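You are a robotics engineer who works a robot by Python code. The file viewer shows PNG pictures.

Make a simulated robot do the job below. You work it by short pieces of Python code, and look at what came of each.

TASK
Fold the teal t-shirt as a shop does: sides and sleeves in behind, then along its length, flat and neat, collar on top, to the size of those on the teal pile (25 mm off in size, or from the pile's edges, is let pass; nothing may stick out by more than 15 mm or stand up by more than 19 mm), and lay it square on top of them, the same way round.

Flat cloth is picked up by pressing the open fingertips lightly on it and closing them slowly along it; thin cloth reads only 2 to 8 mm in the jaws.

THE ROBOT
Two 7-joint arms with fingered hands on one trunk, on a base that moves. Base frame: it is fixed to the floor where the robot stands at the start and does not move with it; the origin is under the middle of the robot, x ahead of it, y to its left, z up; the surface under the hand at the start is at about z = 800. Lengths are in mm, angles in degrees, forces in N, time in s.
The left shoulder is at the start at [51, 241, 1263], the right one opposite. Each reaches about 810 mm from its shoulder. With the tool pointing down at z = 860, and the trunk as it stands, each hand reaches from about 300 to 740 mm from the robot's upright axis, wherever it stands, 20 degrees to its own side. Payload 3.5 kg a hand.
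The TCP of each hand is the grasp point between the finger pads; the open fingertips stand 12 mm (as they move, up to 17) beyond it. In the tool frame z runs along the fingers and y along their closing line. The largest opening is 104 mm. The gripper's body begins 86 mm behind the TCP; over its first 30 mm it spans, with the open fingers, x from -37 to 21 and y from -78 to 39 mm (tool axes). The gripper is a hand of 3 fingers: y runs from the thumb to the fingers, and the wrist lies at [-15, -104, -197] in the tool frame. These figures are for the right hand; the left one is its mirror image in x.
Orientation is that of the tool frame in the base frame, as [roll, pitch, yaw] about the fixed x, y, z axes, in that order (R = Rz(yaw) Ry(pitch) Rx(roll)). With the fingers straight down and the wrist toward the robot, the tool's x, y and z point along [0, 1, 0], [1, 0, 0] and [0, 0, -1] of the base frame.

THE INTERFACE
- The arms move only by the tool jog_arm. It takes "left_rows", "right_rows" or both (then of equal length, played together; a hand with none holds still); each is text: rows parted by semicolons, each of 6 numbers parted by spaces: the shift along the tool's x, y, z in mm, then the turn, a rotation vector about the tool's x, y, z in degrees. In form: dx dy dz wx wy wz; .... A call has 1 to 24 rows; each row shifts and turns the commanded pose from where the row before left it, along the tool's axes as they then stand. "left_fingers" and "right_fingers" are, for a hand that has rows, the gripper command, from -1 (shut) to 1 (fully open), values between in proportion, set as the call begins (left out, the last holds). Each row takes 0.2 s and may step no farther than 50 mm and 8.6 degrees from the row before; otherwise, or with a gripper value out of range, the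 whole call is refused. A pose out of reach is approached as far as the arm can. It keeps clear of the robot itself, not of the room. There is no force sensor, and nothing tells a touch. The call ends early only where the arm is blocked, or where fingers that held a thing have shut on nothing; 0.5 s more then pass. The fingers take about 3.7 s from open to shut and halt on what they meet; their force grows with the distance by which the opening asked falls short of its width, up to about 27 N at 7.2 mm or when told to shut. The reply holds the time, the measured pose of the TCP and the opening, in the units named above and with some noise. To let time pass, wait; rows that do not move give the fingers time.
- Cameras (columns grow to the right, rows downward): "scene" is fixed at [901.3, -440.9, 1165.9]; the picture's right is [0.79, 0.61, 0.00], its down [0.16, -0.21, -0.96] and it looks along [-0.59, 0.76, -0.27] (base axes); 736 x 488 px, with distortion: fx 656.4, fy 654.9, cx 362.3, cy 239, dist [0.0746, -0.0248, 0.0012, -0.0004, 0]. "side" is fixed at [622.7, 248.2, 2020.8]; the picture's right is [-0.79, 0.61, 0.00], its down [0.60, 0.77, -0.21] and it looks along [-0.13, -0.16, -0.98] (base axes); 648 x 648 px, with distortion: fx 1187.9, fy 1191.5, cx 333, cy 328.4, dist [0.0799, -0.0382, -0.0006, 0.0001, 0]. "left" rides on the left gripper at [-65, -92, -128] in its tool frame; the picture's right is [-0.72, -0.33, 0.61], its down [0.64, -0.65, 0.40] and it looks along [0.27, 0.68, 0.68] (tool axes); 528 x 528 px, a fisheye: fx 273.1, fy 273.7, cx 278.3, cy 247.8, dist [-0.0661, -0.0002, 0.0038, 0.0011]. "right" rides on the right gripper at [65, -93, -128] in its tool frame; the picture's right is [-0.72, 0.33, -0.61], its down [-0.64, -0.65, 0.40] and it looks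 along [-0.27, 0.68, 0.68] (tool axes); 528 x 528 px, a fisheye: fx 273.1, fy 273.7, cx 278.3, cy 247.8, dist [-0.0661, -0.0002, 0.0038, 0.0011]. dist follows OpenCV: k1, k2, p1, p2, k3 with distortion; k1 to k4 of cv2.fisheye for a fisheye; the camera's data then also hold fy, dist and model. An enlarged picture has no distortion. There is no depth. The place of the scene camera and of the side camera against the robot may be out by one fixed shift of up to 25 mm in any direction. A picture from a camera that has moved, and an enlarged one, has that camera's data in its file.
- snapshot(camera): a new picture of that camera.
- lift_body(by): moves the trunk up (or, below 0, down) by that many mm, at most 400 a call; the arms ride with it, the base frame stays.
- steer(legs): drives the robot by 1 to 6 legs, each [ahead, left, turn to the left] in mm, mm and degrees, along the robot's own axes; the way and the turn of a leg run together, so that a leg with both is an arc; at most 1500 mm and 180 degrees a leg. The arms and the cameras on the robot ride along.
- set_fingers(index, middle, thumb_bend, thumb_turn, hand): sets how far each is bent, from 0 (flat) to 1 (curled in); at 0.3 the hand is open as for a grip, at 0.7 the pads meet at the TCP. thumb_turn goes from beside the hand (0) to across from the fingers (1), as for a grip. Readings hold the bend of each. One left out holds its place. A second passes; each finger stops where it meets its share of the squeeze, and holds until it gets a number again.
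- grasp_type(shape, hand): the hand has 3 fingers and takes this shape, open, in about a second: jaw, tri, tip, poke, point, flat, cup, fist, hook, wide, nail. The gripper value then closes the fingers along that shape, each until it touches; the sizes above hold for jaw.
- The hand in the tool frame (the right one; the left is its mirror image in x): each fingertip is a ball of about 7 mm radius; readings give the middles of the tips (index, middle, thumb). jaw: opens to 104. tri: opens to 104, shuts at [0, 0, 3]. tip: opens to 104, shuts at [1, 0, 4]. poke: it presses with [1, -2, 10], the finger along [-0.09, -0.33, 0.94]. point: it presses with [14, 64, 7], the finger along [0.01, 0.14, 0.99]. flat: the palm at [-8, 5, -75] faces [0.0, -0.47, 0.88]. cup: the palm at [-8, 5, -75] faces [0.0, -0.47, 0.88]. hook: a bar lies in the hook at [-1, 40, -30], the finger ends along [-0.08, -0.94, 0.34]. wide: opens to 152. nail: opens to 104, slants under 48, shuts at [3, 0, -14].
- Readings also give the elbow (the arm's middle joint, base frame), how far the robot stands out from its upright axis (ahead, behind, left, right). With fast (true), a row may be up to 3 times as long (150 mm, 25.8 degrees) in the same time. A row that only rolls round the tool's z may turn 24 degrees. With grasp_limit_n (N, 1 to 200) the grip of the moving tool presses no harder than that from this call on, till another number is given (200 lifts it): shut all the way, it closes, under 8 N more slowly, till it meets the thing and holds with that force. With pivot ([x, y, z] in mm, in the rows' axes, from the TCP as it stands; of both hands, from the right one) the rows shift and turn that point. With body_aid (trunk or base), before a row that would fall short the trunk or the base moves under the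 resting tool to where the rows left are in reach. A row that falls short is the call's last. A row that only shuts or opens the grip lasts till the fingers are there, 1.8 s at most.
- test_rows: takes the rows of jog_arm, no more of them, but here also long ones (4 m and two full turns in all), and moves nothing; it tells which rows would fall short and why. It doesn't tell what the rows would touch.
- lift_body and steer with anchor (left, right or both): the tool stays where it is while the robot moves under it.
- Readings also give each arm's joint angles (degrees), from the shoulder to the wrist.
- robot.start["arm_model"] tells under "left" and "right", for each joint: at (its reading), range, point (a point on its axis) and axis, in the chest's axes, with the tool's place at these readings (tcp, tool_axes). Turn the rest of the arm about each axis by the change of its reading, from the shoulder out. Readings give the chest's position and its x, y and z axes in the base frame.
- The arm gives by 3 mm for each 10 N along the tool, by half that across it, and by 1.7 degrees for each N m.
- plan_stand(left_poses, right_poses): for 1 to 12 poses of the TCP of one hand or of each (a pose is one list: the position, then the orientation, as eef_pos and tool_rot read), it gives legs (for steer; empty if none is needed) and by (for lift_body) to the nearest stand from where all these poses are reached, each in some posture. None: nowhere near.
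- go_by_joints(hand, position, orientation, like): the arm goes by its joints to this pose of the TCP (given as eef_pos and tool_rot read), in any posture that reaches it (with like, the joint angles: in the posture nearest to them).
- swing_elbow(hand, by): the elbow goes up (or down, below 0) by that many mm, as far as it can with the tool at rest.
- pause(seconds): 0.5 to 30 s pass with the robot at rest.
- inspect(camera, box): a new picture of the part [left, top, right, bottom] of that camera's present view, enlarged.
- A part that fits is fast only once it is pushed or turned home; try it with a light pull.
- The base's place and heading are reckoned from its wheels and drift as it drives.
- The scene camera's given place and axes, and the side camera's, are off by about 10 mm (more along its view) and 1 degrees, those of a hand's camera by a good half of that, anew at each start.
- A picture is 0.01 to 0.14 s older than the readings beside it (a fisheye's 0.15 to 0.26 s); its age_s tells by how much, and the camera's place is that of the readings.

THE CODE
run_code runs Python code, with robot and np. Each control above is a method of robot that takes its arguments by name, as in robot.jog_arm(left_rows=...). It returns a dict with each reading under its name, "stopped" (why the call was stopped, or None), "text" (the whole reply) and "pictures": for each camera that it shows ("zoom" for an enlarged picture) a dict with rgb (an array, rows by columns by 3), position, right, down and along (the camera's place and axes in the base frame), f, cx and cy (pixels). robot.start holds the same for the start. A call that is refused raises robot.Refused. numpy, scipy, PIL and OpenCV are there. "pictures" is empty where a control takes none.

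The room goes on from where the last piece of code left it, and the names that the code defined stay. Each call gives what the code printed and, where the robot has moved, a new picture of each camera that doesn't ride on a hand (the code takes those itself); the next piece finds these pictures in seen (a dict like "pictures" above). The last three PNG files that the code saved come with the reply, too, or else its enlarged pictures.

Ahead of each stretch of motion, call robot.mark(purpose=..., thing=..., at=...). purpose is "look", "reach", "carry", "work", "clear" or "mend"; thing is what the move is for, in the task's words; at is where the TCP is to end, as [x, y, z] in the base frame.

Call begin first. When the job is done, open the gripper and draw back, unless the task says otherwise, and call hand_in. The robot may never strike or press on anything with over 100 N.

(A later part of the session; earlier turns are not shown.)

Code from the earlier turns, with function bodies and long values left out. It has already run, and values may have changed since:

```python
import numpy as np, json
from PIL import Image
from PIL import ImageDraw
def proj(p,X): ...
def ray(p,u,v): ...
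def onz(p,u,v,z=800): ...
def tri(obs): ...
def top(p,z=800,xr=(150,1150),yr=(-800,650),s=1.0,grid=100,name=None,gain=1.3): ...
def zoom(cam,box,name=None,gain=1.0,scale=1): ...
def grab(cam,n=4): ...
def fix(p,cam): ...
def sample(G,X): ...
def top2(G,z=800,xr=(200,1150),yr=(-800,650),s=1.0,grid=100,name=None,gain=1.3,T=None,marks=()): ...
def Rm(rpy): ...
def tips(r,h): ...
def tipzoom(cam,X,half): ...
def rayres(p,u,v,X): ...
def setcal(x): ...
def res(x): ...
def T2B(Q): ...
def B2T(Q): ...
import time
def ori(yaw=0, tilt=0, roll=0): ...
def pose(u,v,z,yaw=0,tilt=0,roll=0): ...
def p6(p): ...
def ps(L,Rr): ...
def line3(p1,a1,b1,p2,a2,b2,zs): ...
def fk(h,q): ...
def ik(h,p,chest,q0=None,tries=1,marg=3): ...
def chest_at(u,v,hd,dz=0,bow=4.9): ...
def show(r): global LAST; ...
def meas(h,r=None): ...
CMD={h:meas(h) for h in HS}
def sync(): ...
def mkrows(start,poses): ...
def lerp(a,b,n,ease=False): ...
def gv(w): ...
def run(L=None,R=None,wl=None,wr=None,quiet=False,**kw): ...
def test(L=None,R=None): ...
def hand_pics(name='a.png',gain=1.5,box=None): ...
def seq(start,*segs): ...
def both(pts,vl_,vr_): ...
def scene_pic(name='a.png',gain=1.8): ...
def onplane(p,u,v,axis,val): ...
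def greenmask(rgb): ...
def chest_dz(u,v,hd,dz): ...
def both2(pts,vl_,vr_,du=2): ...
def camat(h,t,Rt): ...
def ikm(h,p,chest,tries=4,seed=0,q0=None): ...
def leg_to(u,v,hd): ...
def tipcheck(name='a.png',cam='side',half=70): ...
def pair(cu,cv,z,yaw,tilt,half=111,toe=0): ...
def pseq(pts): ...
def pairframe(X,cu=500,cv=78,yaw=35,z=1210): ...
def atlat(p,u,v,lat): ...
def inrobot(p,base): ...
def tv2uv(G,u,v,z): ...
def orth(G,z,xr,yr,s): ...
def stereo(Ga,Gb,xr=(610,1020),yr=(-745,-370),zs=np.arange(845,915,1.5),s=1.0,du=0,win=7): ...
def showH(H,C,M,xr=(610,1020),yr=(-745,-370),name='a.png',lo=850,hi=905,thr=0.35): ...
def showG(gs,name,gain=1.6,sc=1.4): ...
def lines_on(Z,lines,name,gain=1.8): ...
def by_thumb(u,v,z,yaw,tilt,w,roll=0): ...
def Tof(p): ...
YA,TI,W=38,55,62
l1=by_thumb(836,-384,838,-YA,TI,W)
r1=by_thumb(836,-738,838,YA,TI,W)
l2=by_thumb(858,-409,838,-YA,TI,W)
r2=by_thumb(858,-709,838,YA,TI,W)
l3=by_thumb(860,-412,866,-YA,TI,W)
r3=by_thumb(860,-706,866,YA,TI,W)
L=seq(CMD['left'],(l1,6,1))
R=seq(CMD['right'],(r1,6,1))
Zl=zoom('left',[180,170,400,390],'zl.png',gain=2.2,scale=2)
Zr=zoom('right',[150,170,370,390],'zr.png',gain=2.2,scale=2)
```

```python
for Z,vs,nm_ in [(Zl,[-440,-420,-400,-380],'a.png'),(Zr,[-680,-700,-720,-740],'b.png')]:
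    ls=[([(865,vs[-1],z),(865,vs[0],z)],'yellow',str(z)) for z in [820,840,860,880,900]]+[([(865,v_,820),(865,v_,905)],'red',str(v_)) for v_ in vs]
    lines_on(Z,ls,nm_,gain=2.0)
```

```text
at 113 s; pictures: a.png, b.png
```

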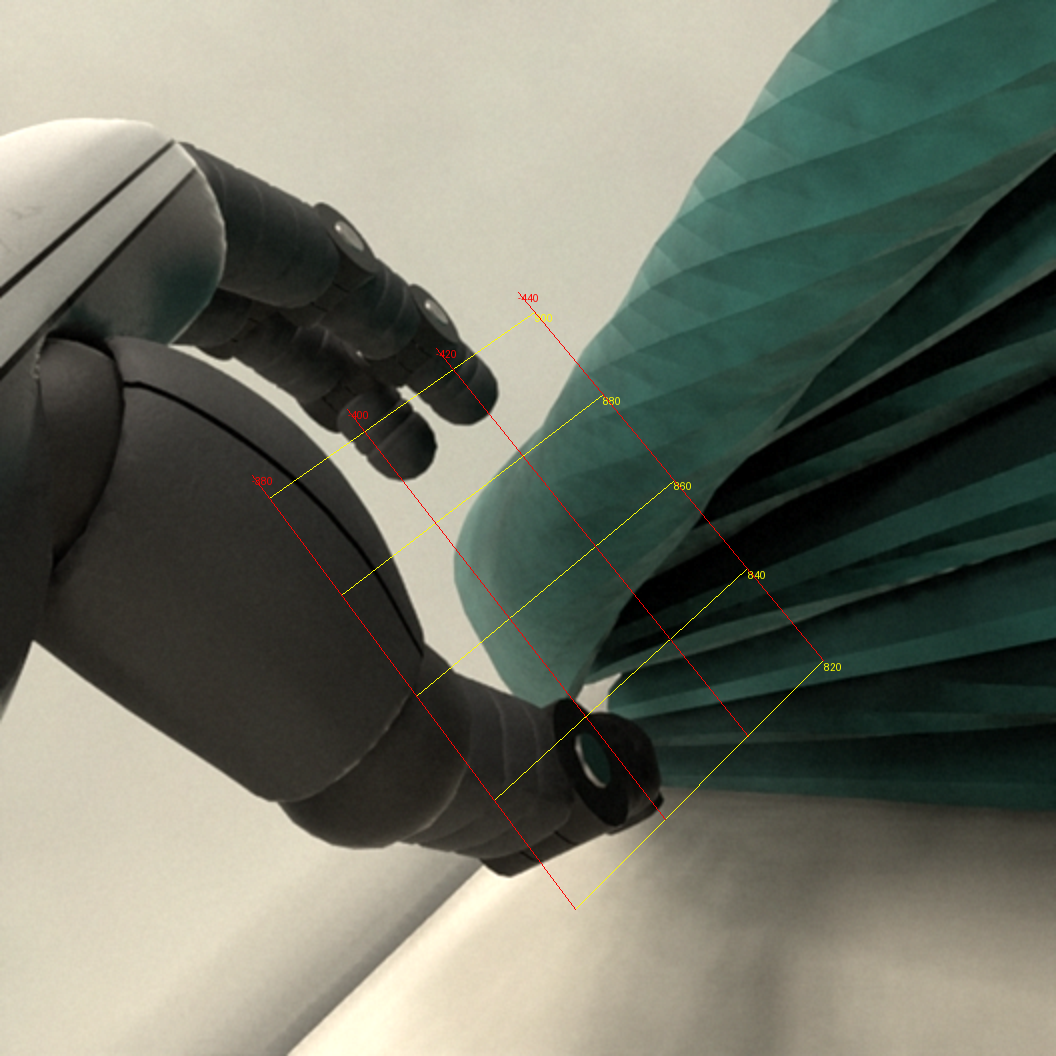

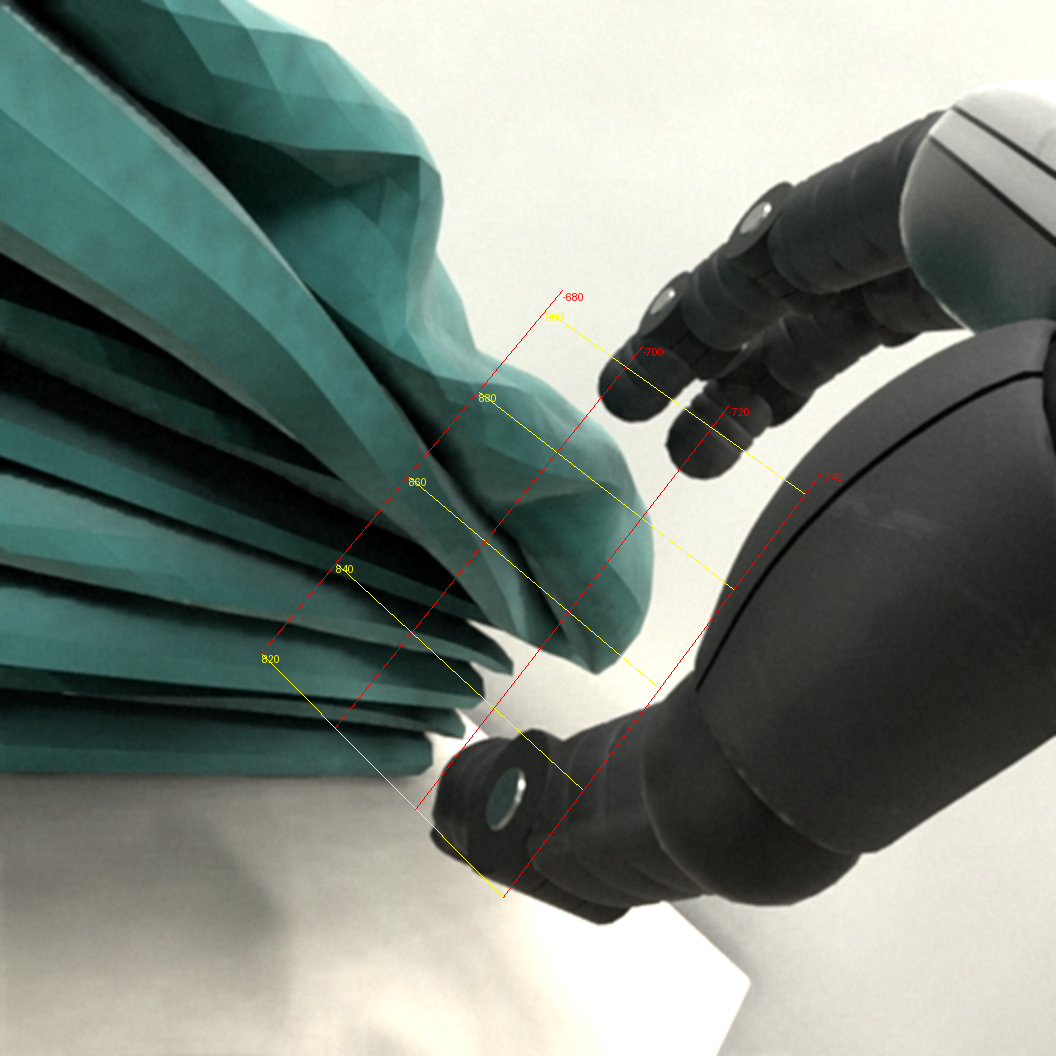

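```python
l2=by_thumb(858,-409,833,-YA,TI,W); r2=by_thumb(858,-709,839,YA,TI,W)
l3=by_thumb(860,-411,864,-YA,TI,W); r3=by_thumb(860,-708,866,YA,TI,W)
L=seq(CMD['left'],(l2,3),(l3,3)); R=seq(CMD['right'],(r2,3),(r3,3))
r=run(L,R)
Zl=zoom('left',[180,170,400,390],'zl.png',gain=2.2,scale=2)
Zr=zoom('right',[150,170,370,390],'zr.png',gain=2.2,scale=2)
```

```text
left T [ 875.4 -423.1  897.5] rot [125.0, -0.1, 57.2] w 63.6 q [75.2, 25.4, -88.3, 48.0, 49.4, 26.7, 27.2] elb [ 466. -191. 1032.] tips [[-6.1, 38.2, 4.0], [11.8, 38.6, 3.9], [-0.3, -38.0, 4.0]]
right T [ 875.3 -695.6  899. ] rot [125.3, -0.1, 133.2] w 60.5 q [57.1, 11.9, -13.8, 41.2, 114.8, -39.2, -96.9] elb [ 434. -830.  970.] tips [[6.1, 37.9, 4.3], [-10.8, 37.5, 4.4], [0.0, -39.1, 3.4]]
stopped None t 115.1 base [165.6, -516.8, 4.6] chest [ 182. -530. 1154.] bow 9.9 [-249.0, 505.0]
at 116 s; pictures: scene, side, zl.png, zr.png
```

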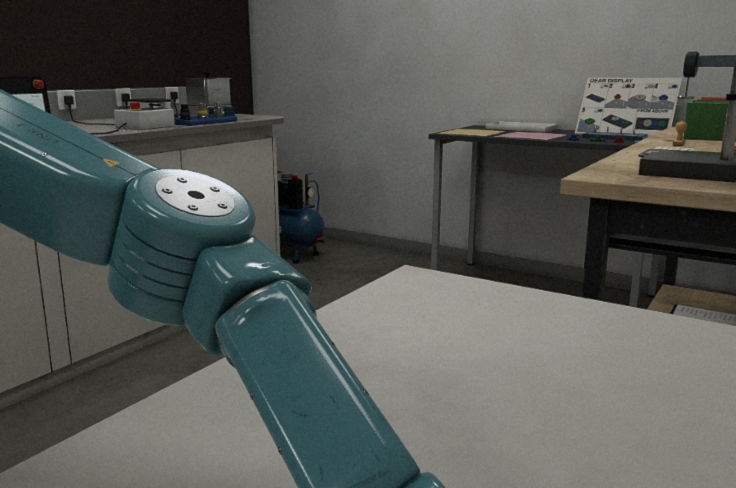

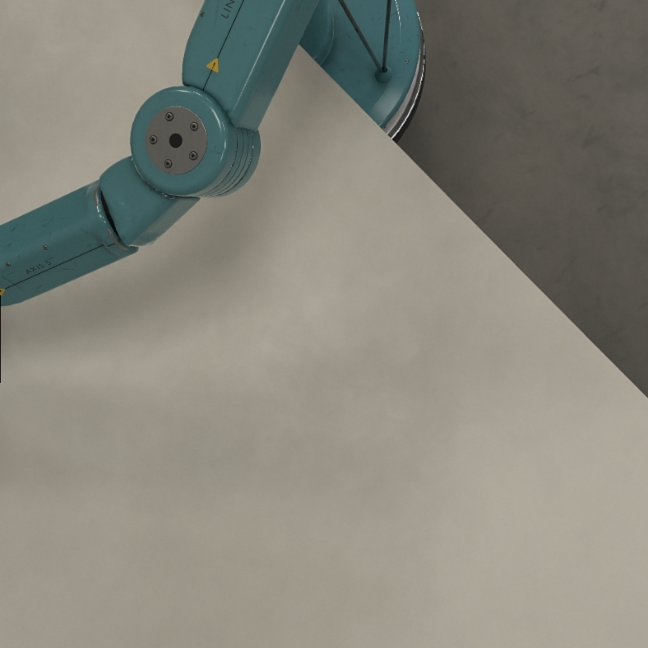

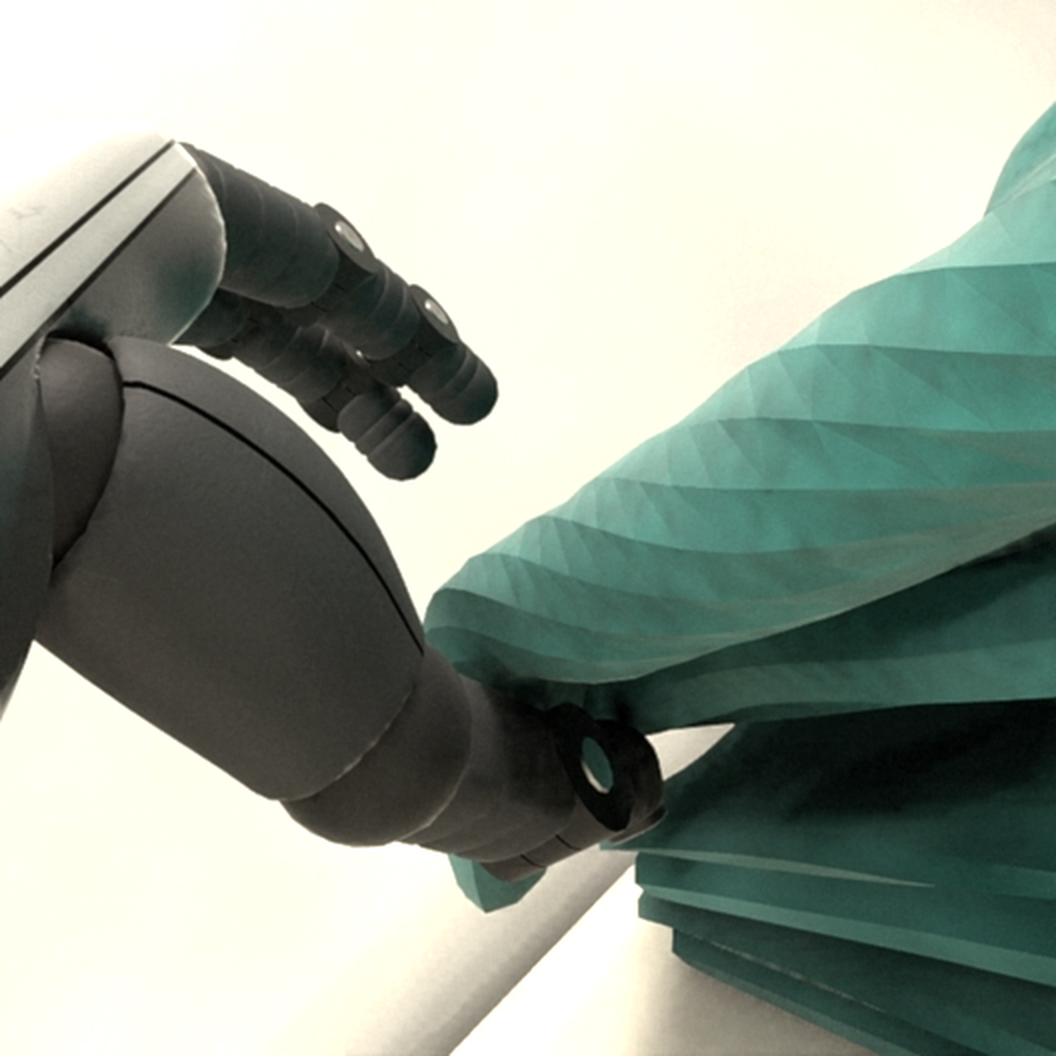

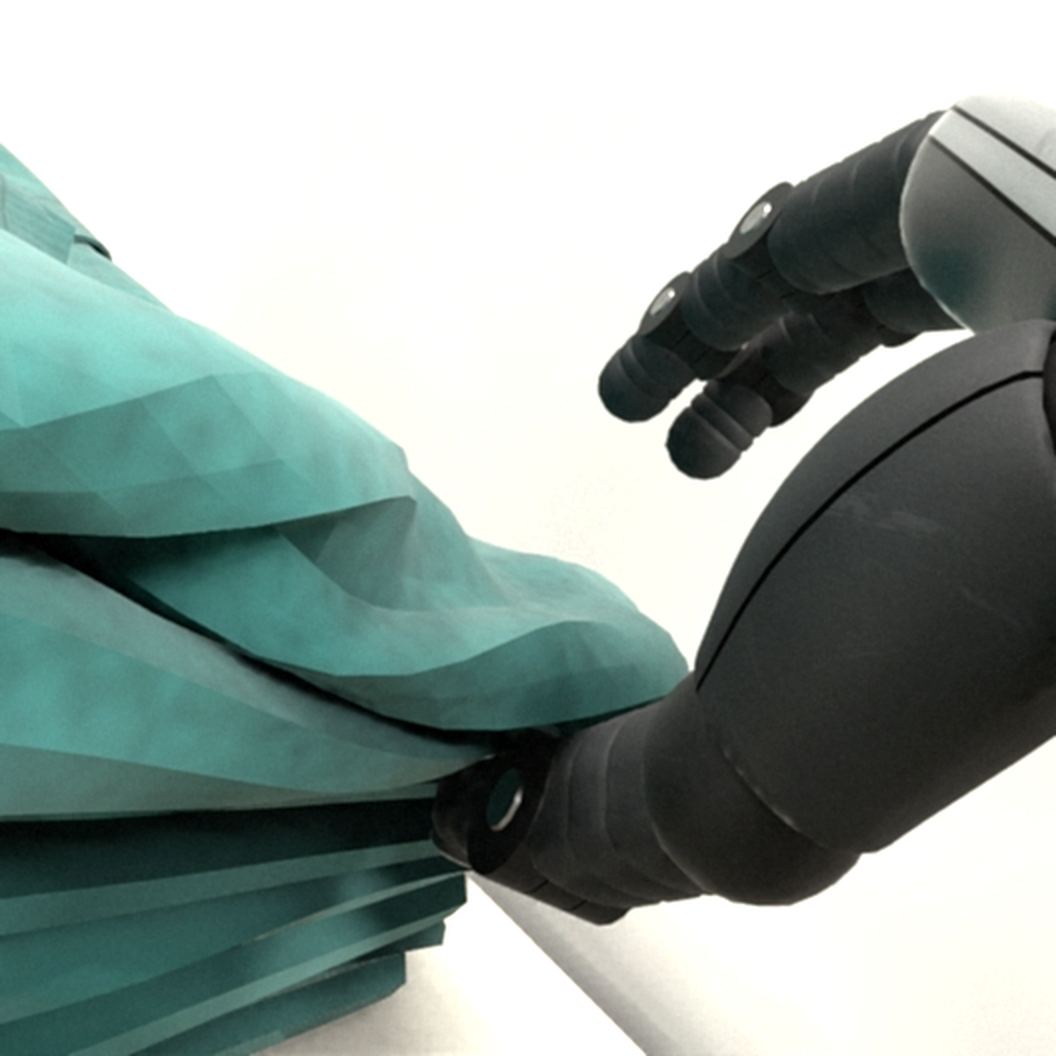

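```python
Zl=zoom('left',[250,150,528,428],'zl.png',gain=2.4,scale=2)
Zr=zoom('right',[20,150,298,428],'zr.png',gain=2.2,scale=2)
Zl2=zoom('left',[270,280,390,400],'zl2.png',gain=3.2,scale=2)
```

```text
at 116 s; pictures: zl.png, zr.png, zl2.png
```

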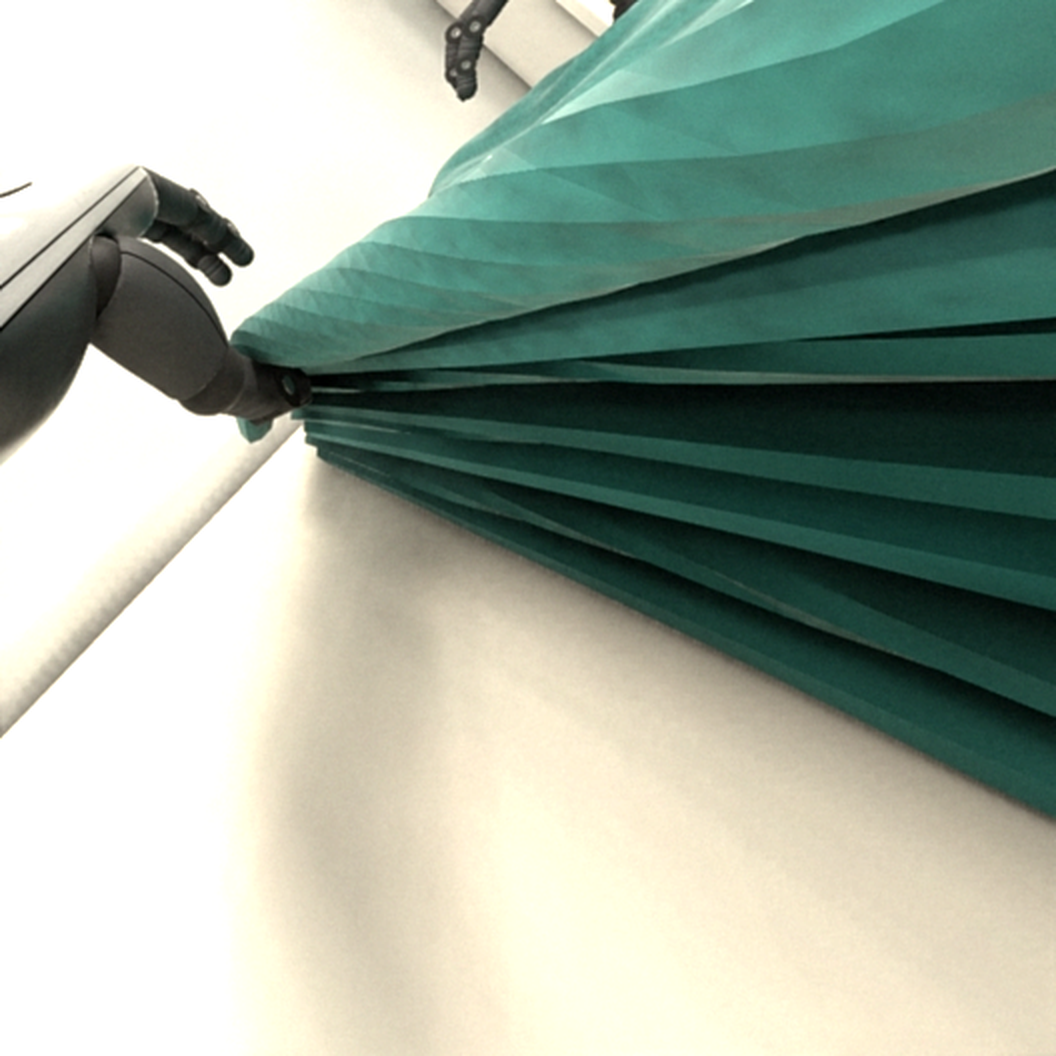

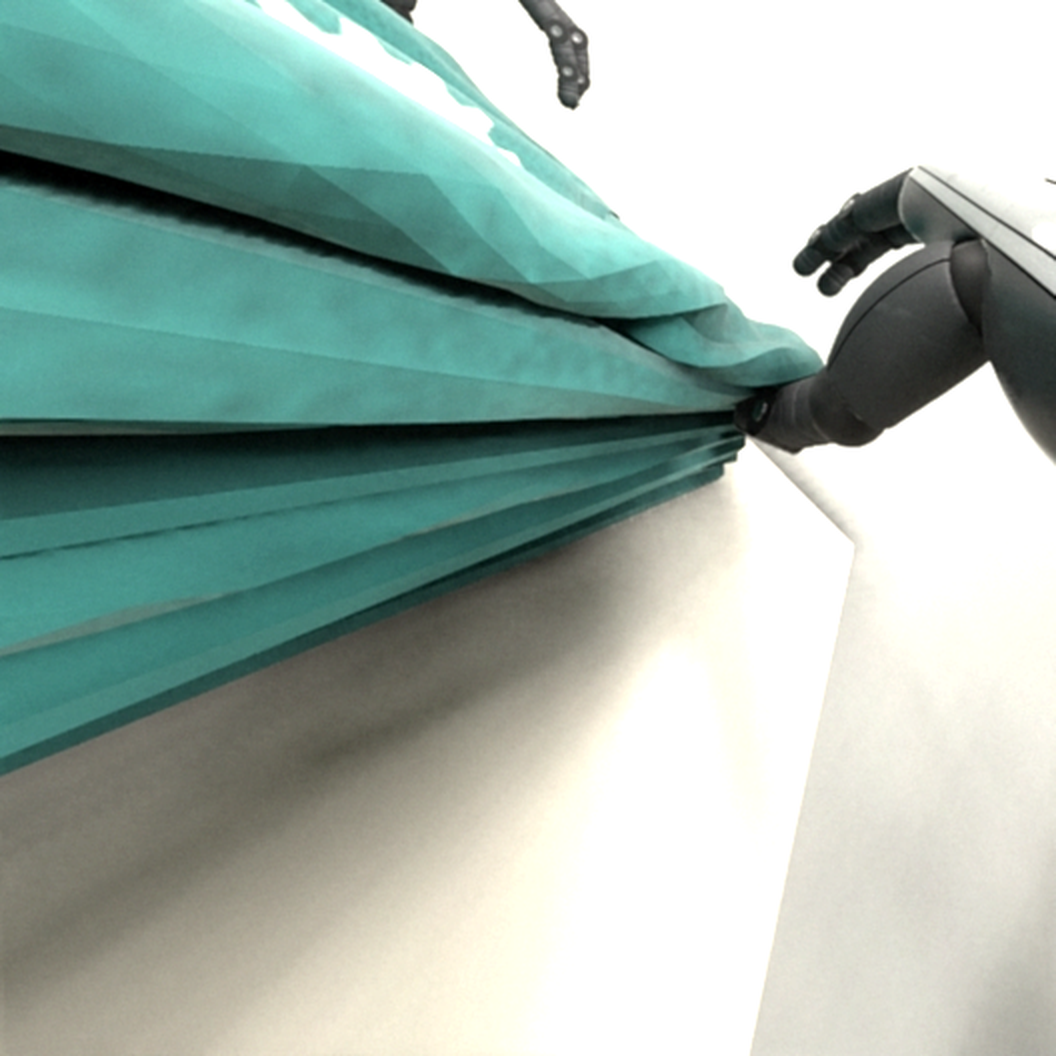

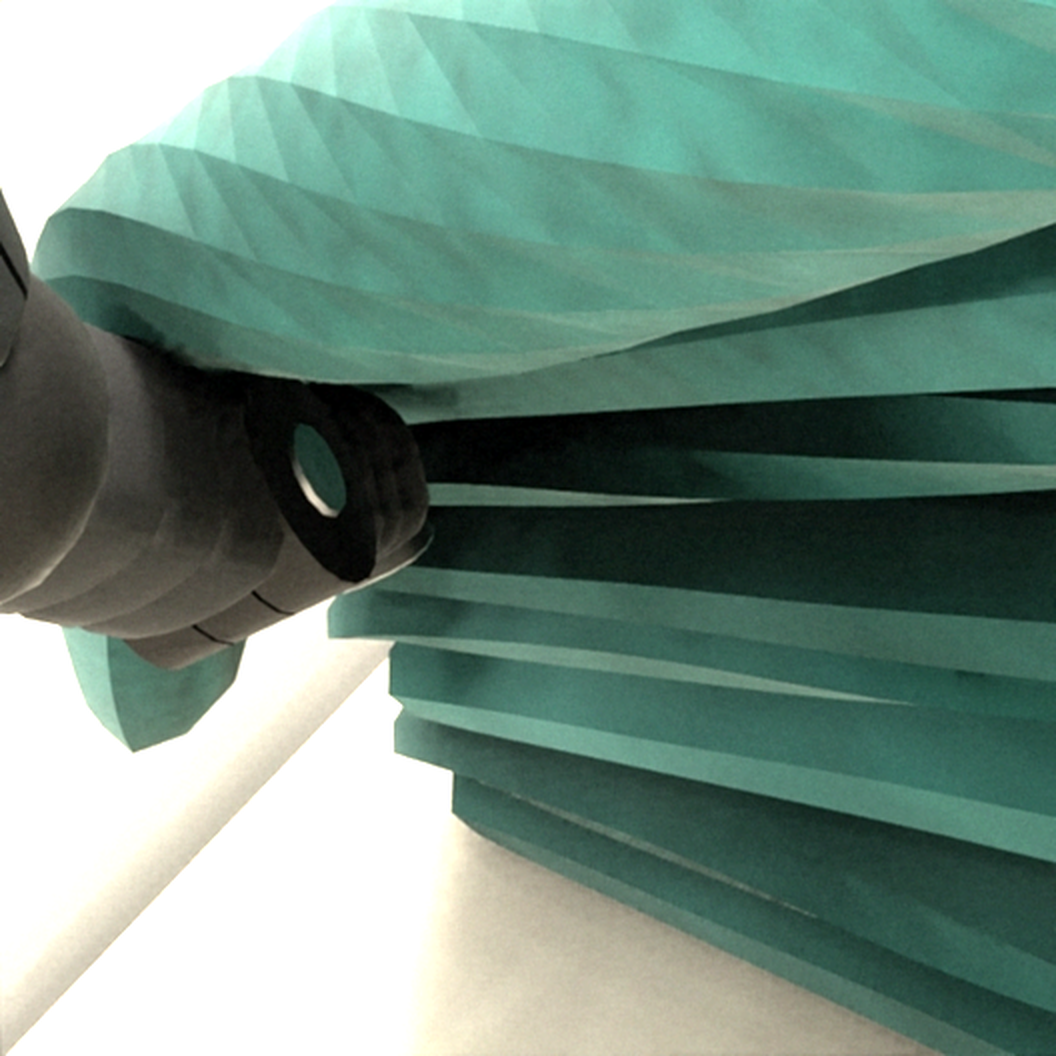

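```python
l4=by_thumb(858,-403,872,-YA,TI,W); r4=by_thumb(858,-714,875,YA,TI,W)
L=seq(CMD['left'],(l4,3)); R=seq(CMD['right'],(r4,3))
r=run(L,R)
time.sleep(1.0)
Zl=zoom('left',[240,240,440,440],'zl.png',gain=2.6,scale=2)
Zr=zoom('right',[110,240,310,440],'zr.png',gain=2.2,scale=2)
```

```text
left T [ 873.4 -415.2  905.2] rot [125.0, -0.1, 57.2] w 61.0 q [75.6, 27.6, -87.9, 50.9, 49.4, 25.6, 27.2] elb [ 463. -179. 1036.] tips [[-6.1, 38.2, 4.0], [11.8, 38.6, 3.9], [-0.2, -38.8, 3.0]]
right T [ 873.7 -702.   907.6] rot [125.2, -0.1, 133.2] w 60.5 q [56.6, 13.4, -14.5, 44.0, 113.9, -38.8, -93.9] elb [ 431. -837.  968.] tips [[6.1, 37.9, 4.3], [-10.8, 37.5, 4.4], [0.0, -39.1, 3.4]]
stopped None t 116.7 base [165.6, -516.8, 4.6] chest [ 182. -530. 1154.] bow 9.9 [-249.0, 505.0]
at 117 s; pictures: scene, side, zl.png, zr.png
```

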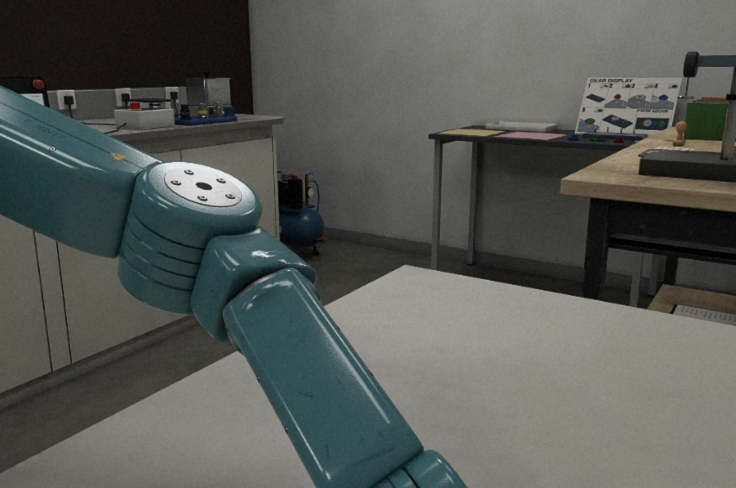

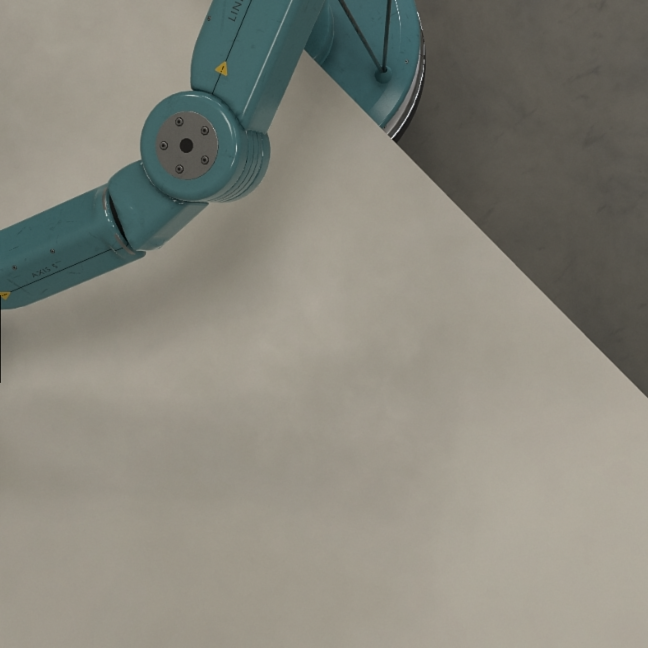

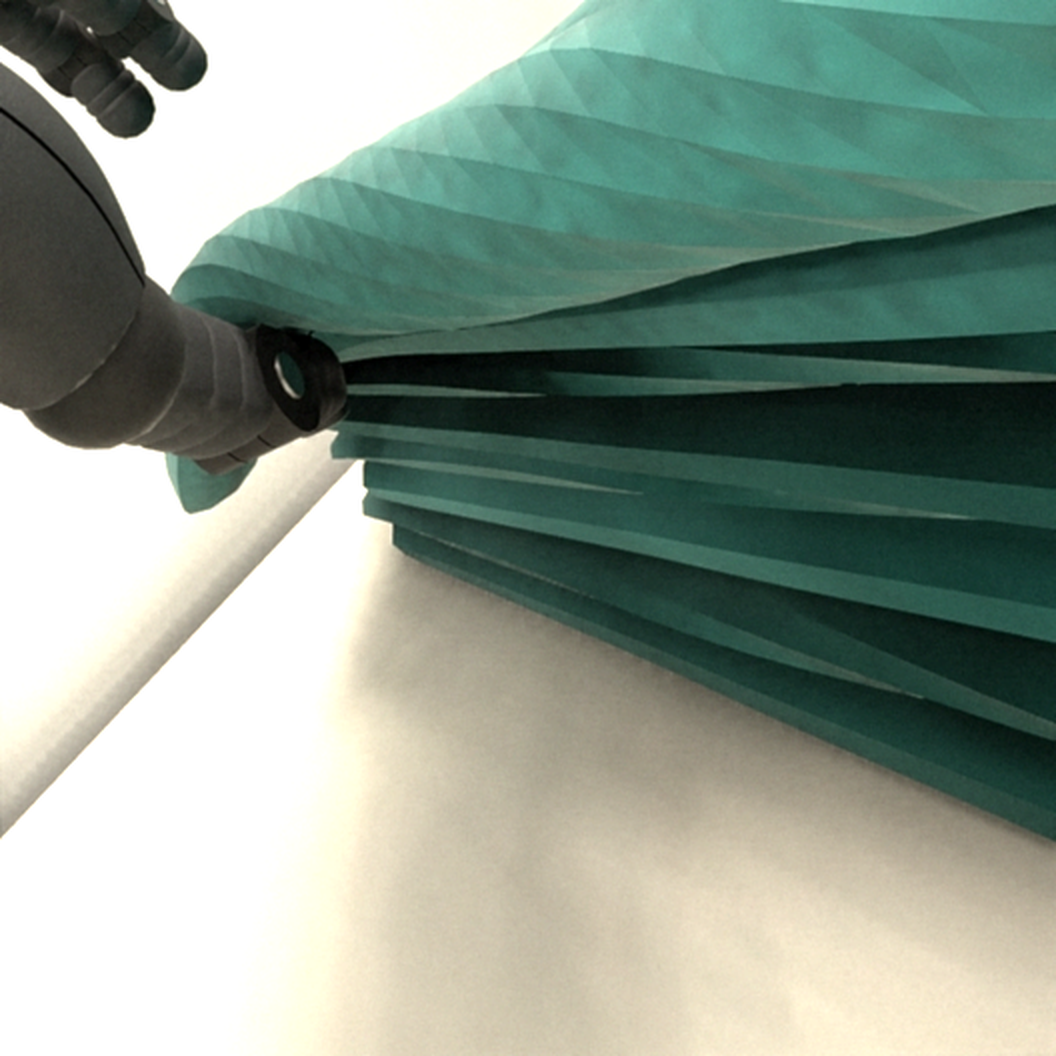

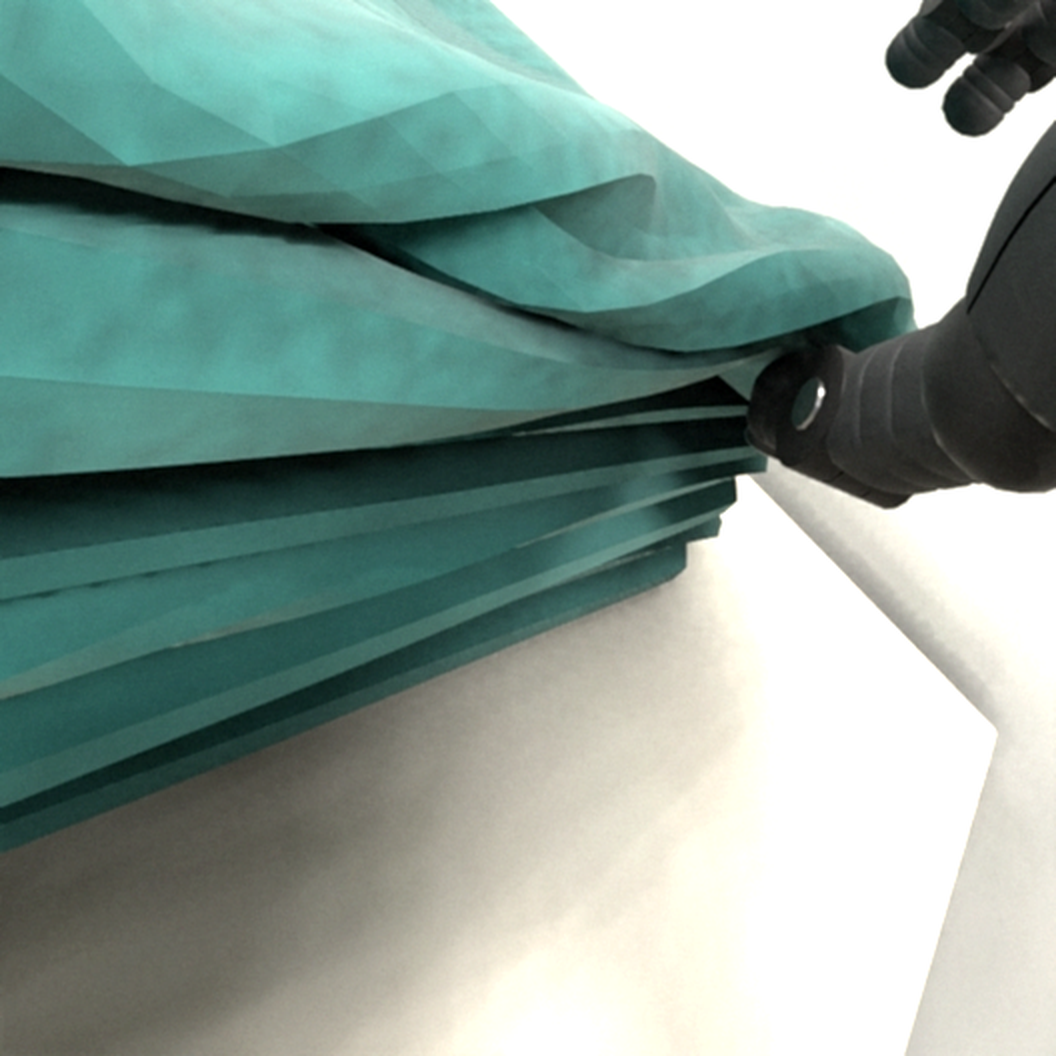

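```python
l5=by_thumb(855,-397,875,-YA,TI,W); r5=by_thumb(855,-720,878,YA,TI,W)
L=seq(CMD['left'],(l5,3)); R=seq(CMD['right'],(r5,3))
r=run(L,R)
time.sleep(1.0)
Zl=zoom('left',[240,240,440,440],'zl.png',gain=2.6,scale=2)
Zr=zoom('right',[110,240,310,440],'zr.png',gain=2.2,scale=2)
```

```text
left T [ 871.1 -409.1  907.9] rot [125.0, -0.1, 57.2] w 61.0 q [75.6, 29.0, -87.7, 52.5, 49.4, 25.4, 27.1] elb [ 460. -173. 1038.] tips [[-6.1, 38.2, 4.0], [11.8, 38.6, 3.9], [-0.2, -38.8, 3.0]]
right T [ 870.6 -707.7  911.3] rot [125.2, -0.1, 133.2] w 60.5 q [56.0, 15.6, -17.5, 46.2, 116.7, -37.5, -92.9] elb [ 427. -847.  968.] tips [[6.1, 37.9, 4.3], [-10.8, 37.5, 4.4], [0.0, -39.1, 3.4]]
stopped None t 117.8 base [165.6, -516.8, 4.6] chest [ 182. -530. 1155.] bow 9.9 [-249.0, 505.0]
at 118 s; pictures: scene, side, zl.png, zr.png
```

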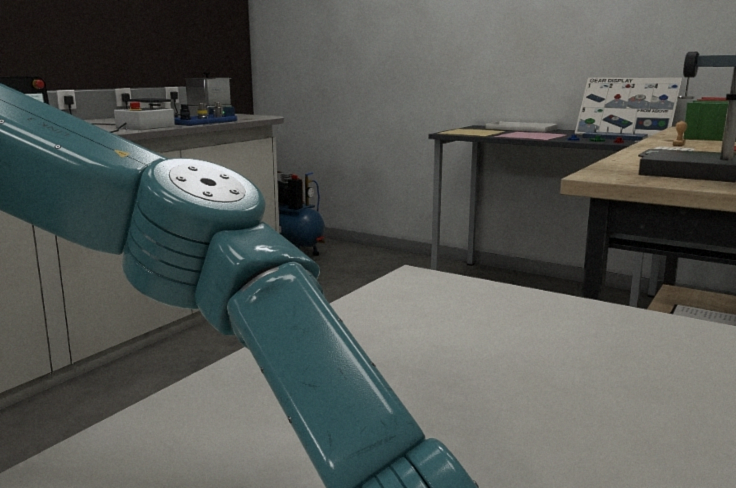

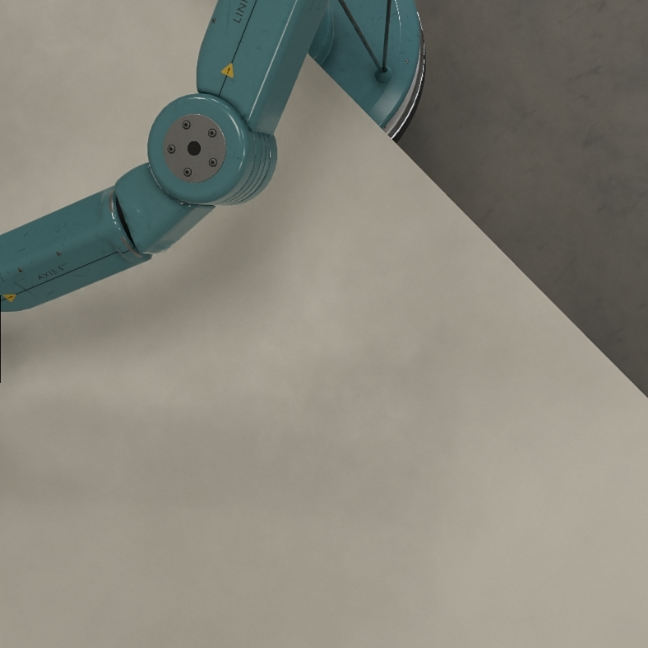

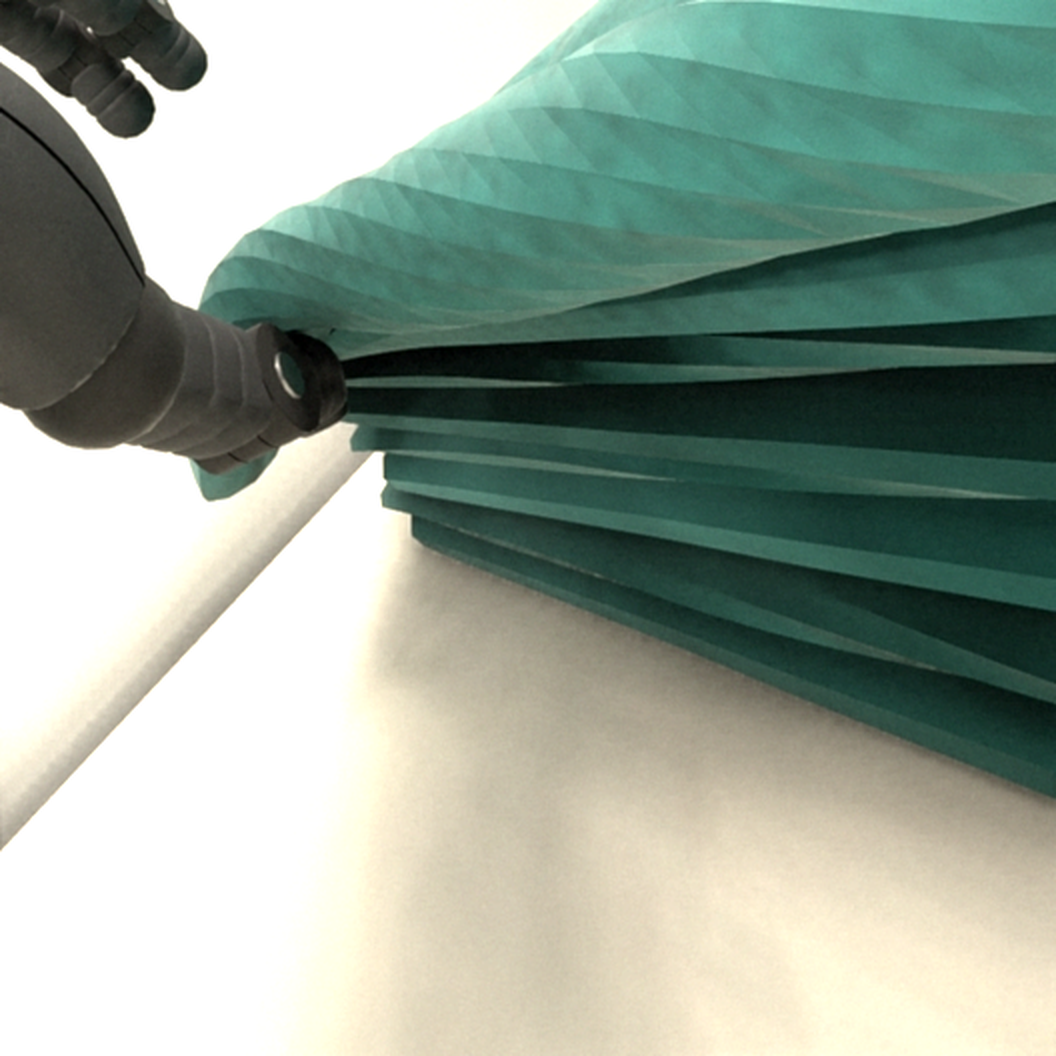

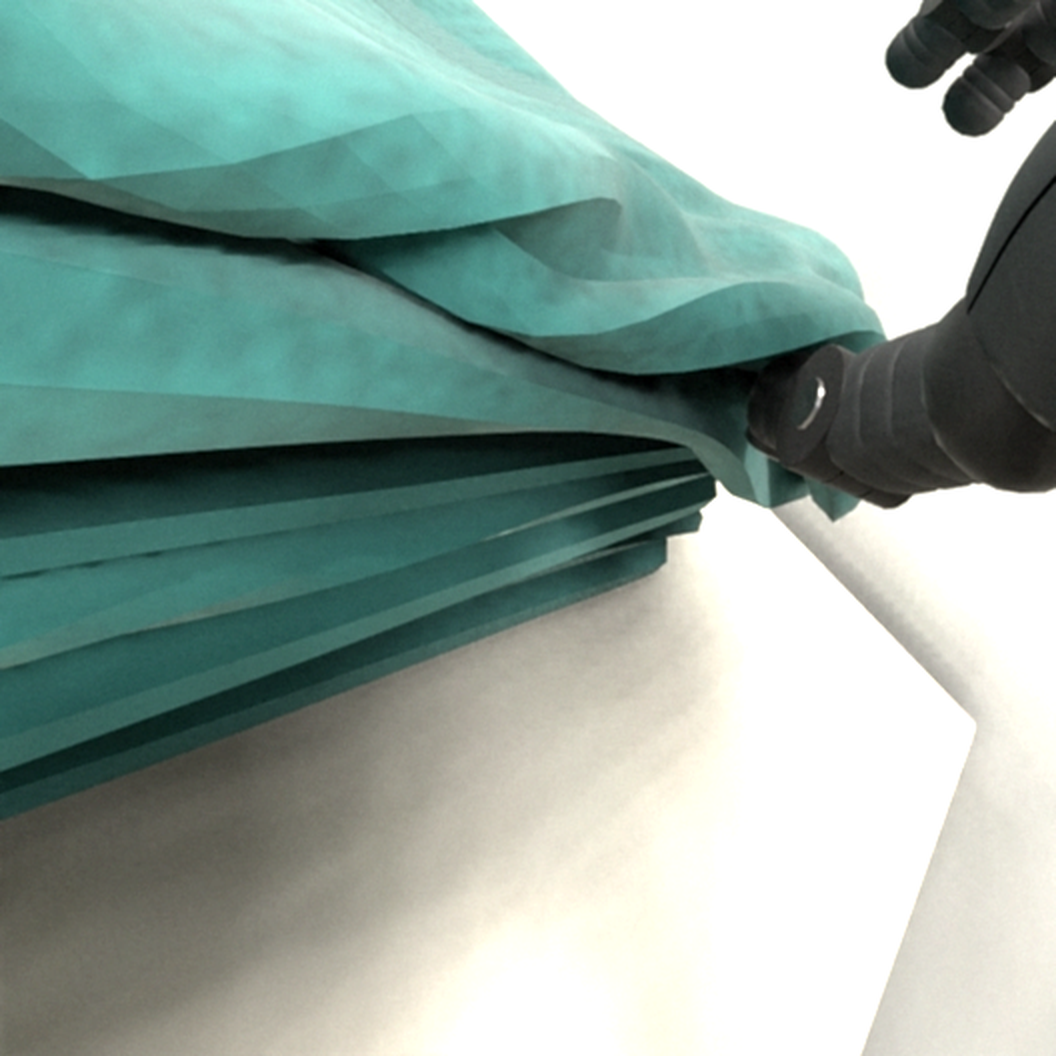

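```python
l6=by_thumb(853,-391,879,-YA,TI,W); r6=by_thumb(862,-704,884,YA,TI,W)
L=seq(CMD['left'],(l6,3)); R=seq(CMD['right'],(r6,3))
r=run(L,R)
time.sleep(1.0)
Zl=zoom('left',[240,240,440,440],'zl.png',gain=2.6,scale=2)
Zr=zoom('right',[110,240,310,440],'zr.png',gain=2.2,scale=2)
```

```text
left T [ 869.  -403.4  912.4] rot [125.0, -0.1, 57.2] w 61.0 q [75.9, 30.5, -87.6, 54.2, 49.3, 24.9, 27.3] elb [ 458. -166. 1040.] tips [[-6.1, 38.2, 4.0], [11.8, 38.6, 3.9], [-0.2, -38.8, 3.0]]
right T [ 877.7 -692.   917.1] rot [125.2, -0.1, 133.3] w 60.5 q [57.7, 13.6, -18.0, 44.6, 115.7, -36.5, -92.8] elb [ 434. -838.  973.] tips [[6.1, 37.9, 4.3], [-10.8, 37.5, 4.4], [0.0, -39.1, 3.4]]
stopped None t 118.9 base [165.6, -516.8, 4.6] chest [ 182. -530. 1155.] bow 9.9 [-249.0, 505.0]
at 119 s; pictures: scene, side, zl.png, zr.png
```

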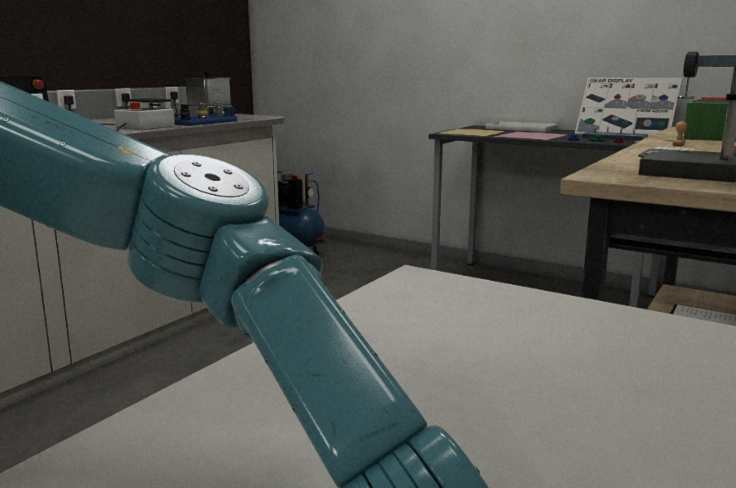

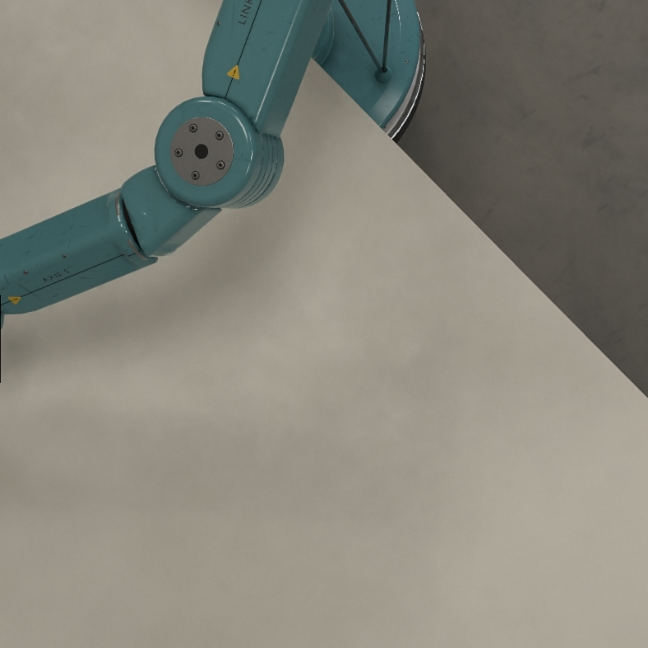

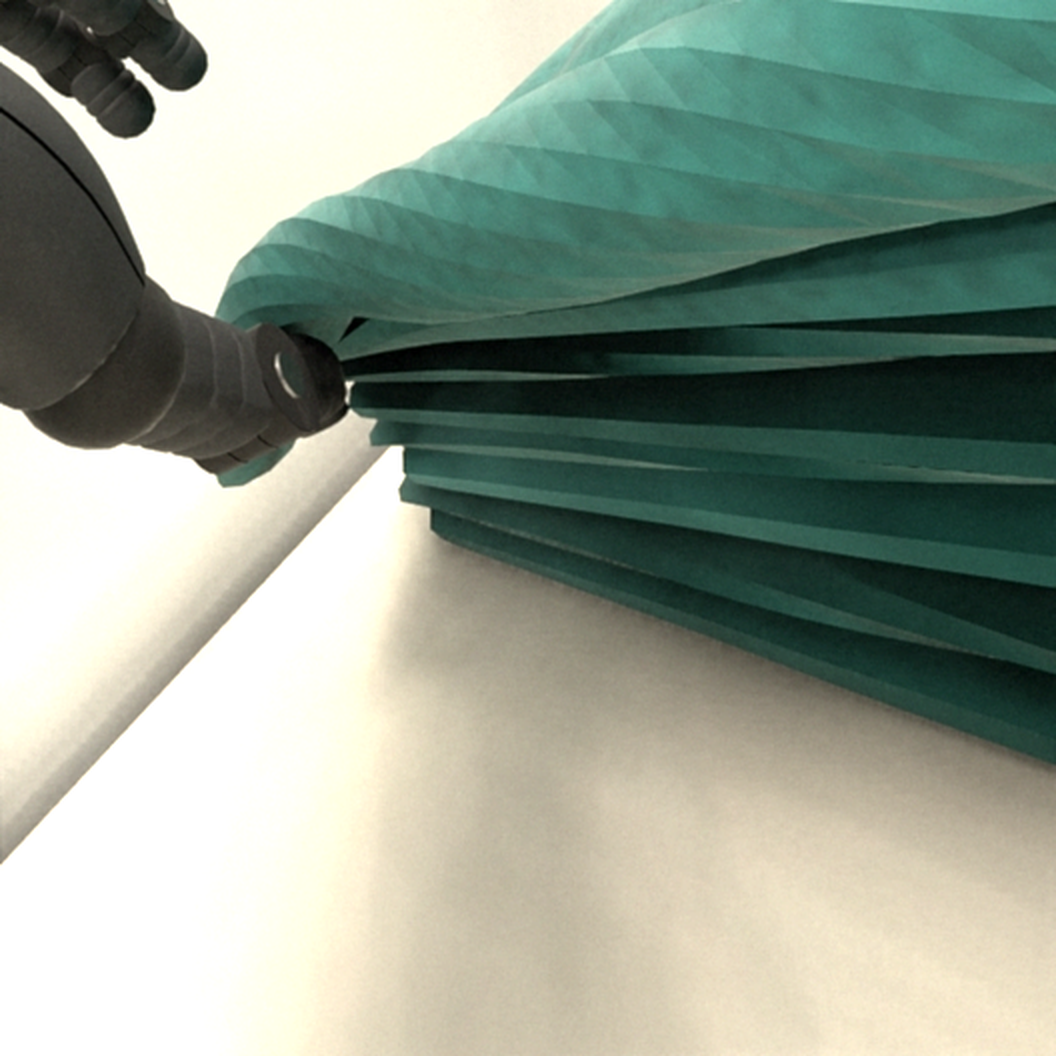

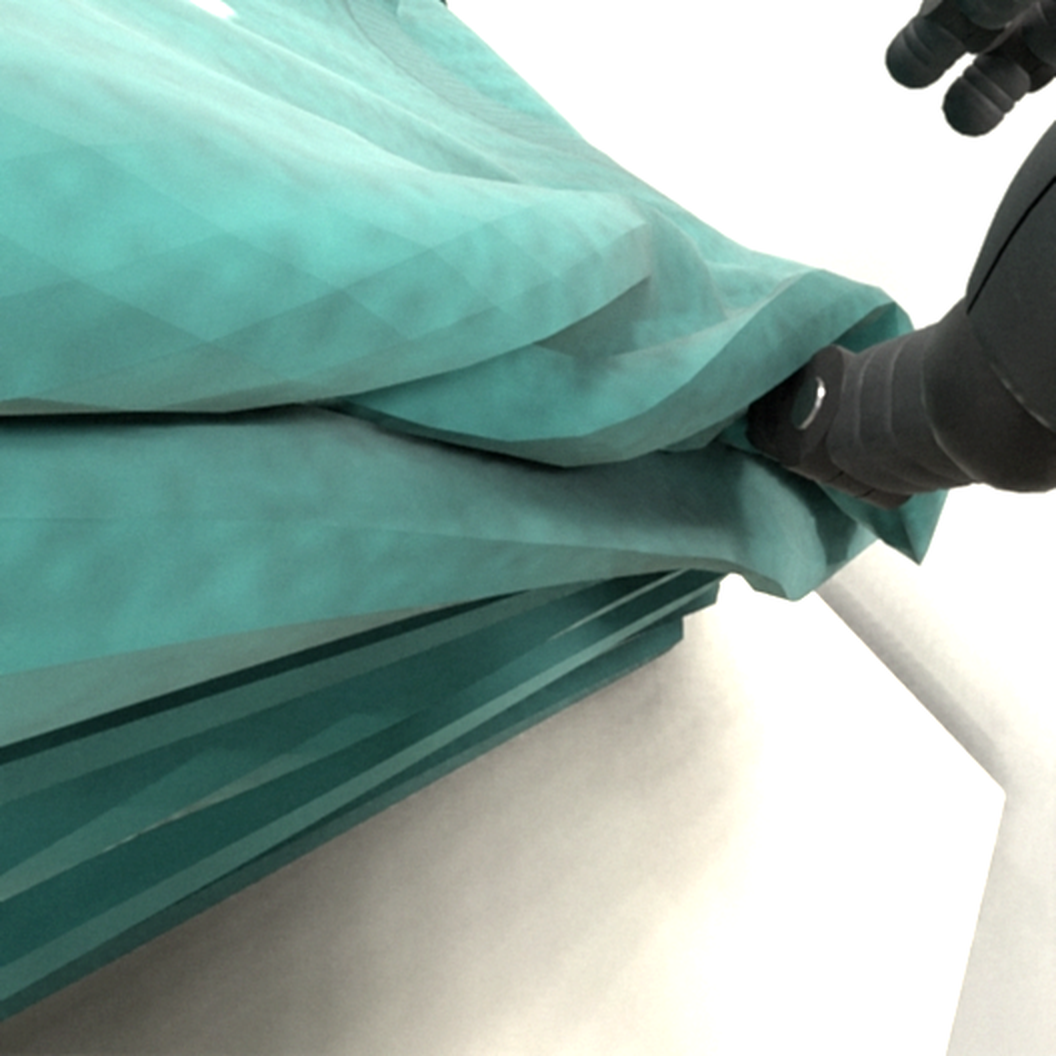

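```python
Zl=zoom('left',[275,275,365,365],'zl.png',gain=3.0,scale=2)
vs=[-440,-420,-400,-380]
ls=[([(855,vs[-1],z),(855,vs[0],z)],'yellow',str(z)) for z in [840,860,880,900]]+[([(855,v_,840),(855,v_,905)],'red',str(v_)) for v_ in vs]
lines_on(Zl,ls,'a.png',gain=2.6)
G13=hand_pics('b.png',gain=1.8)
```

```text
at 119 s; pictures: zl.png, a.png, b.png
```

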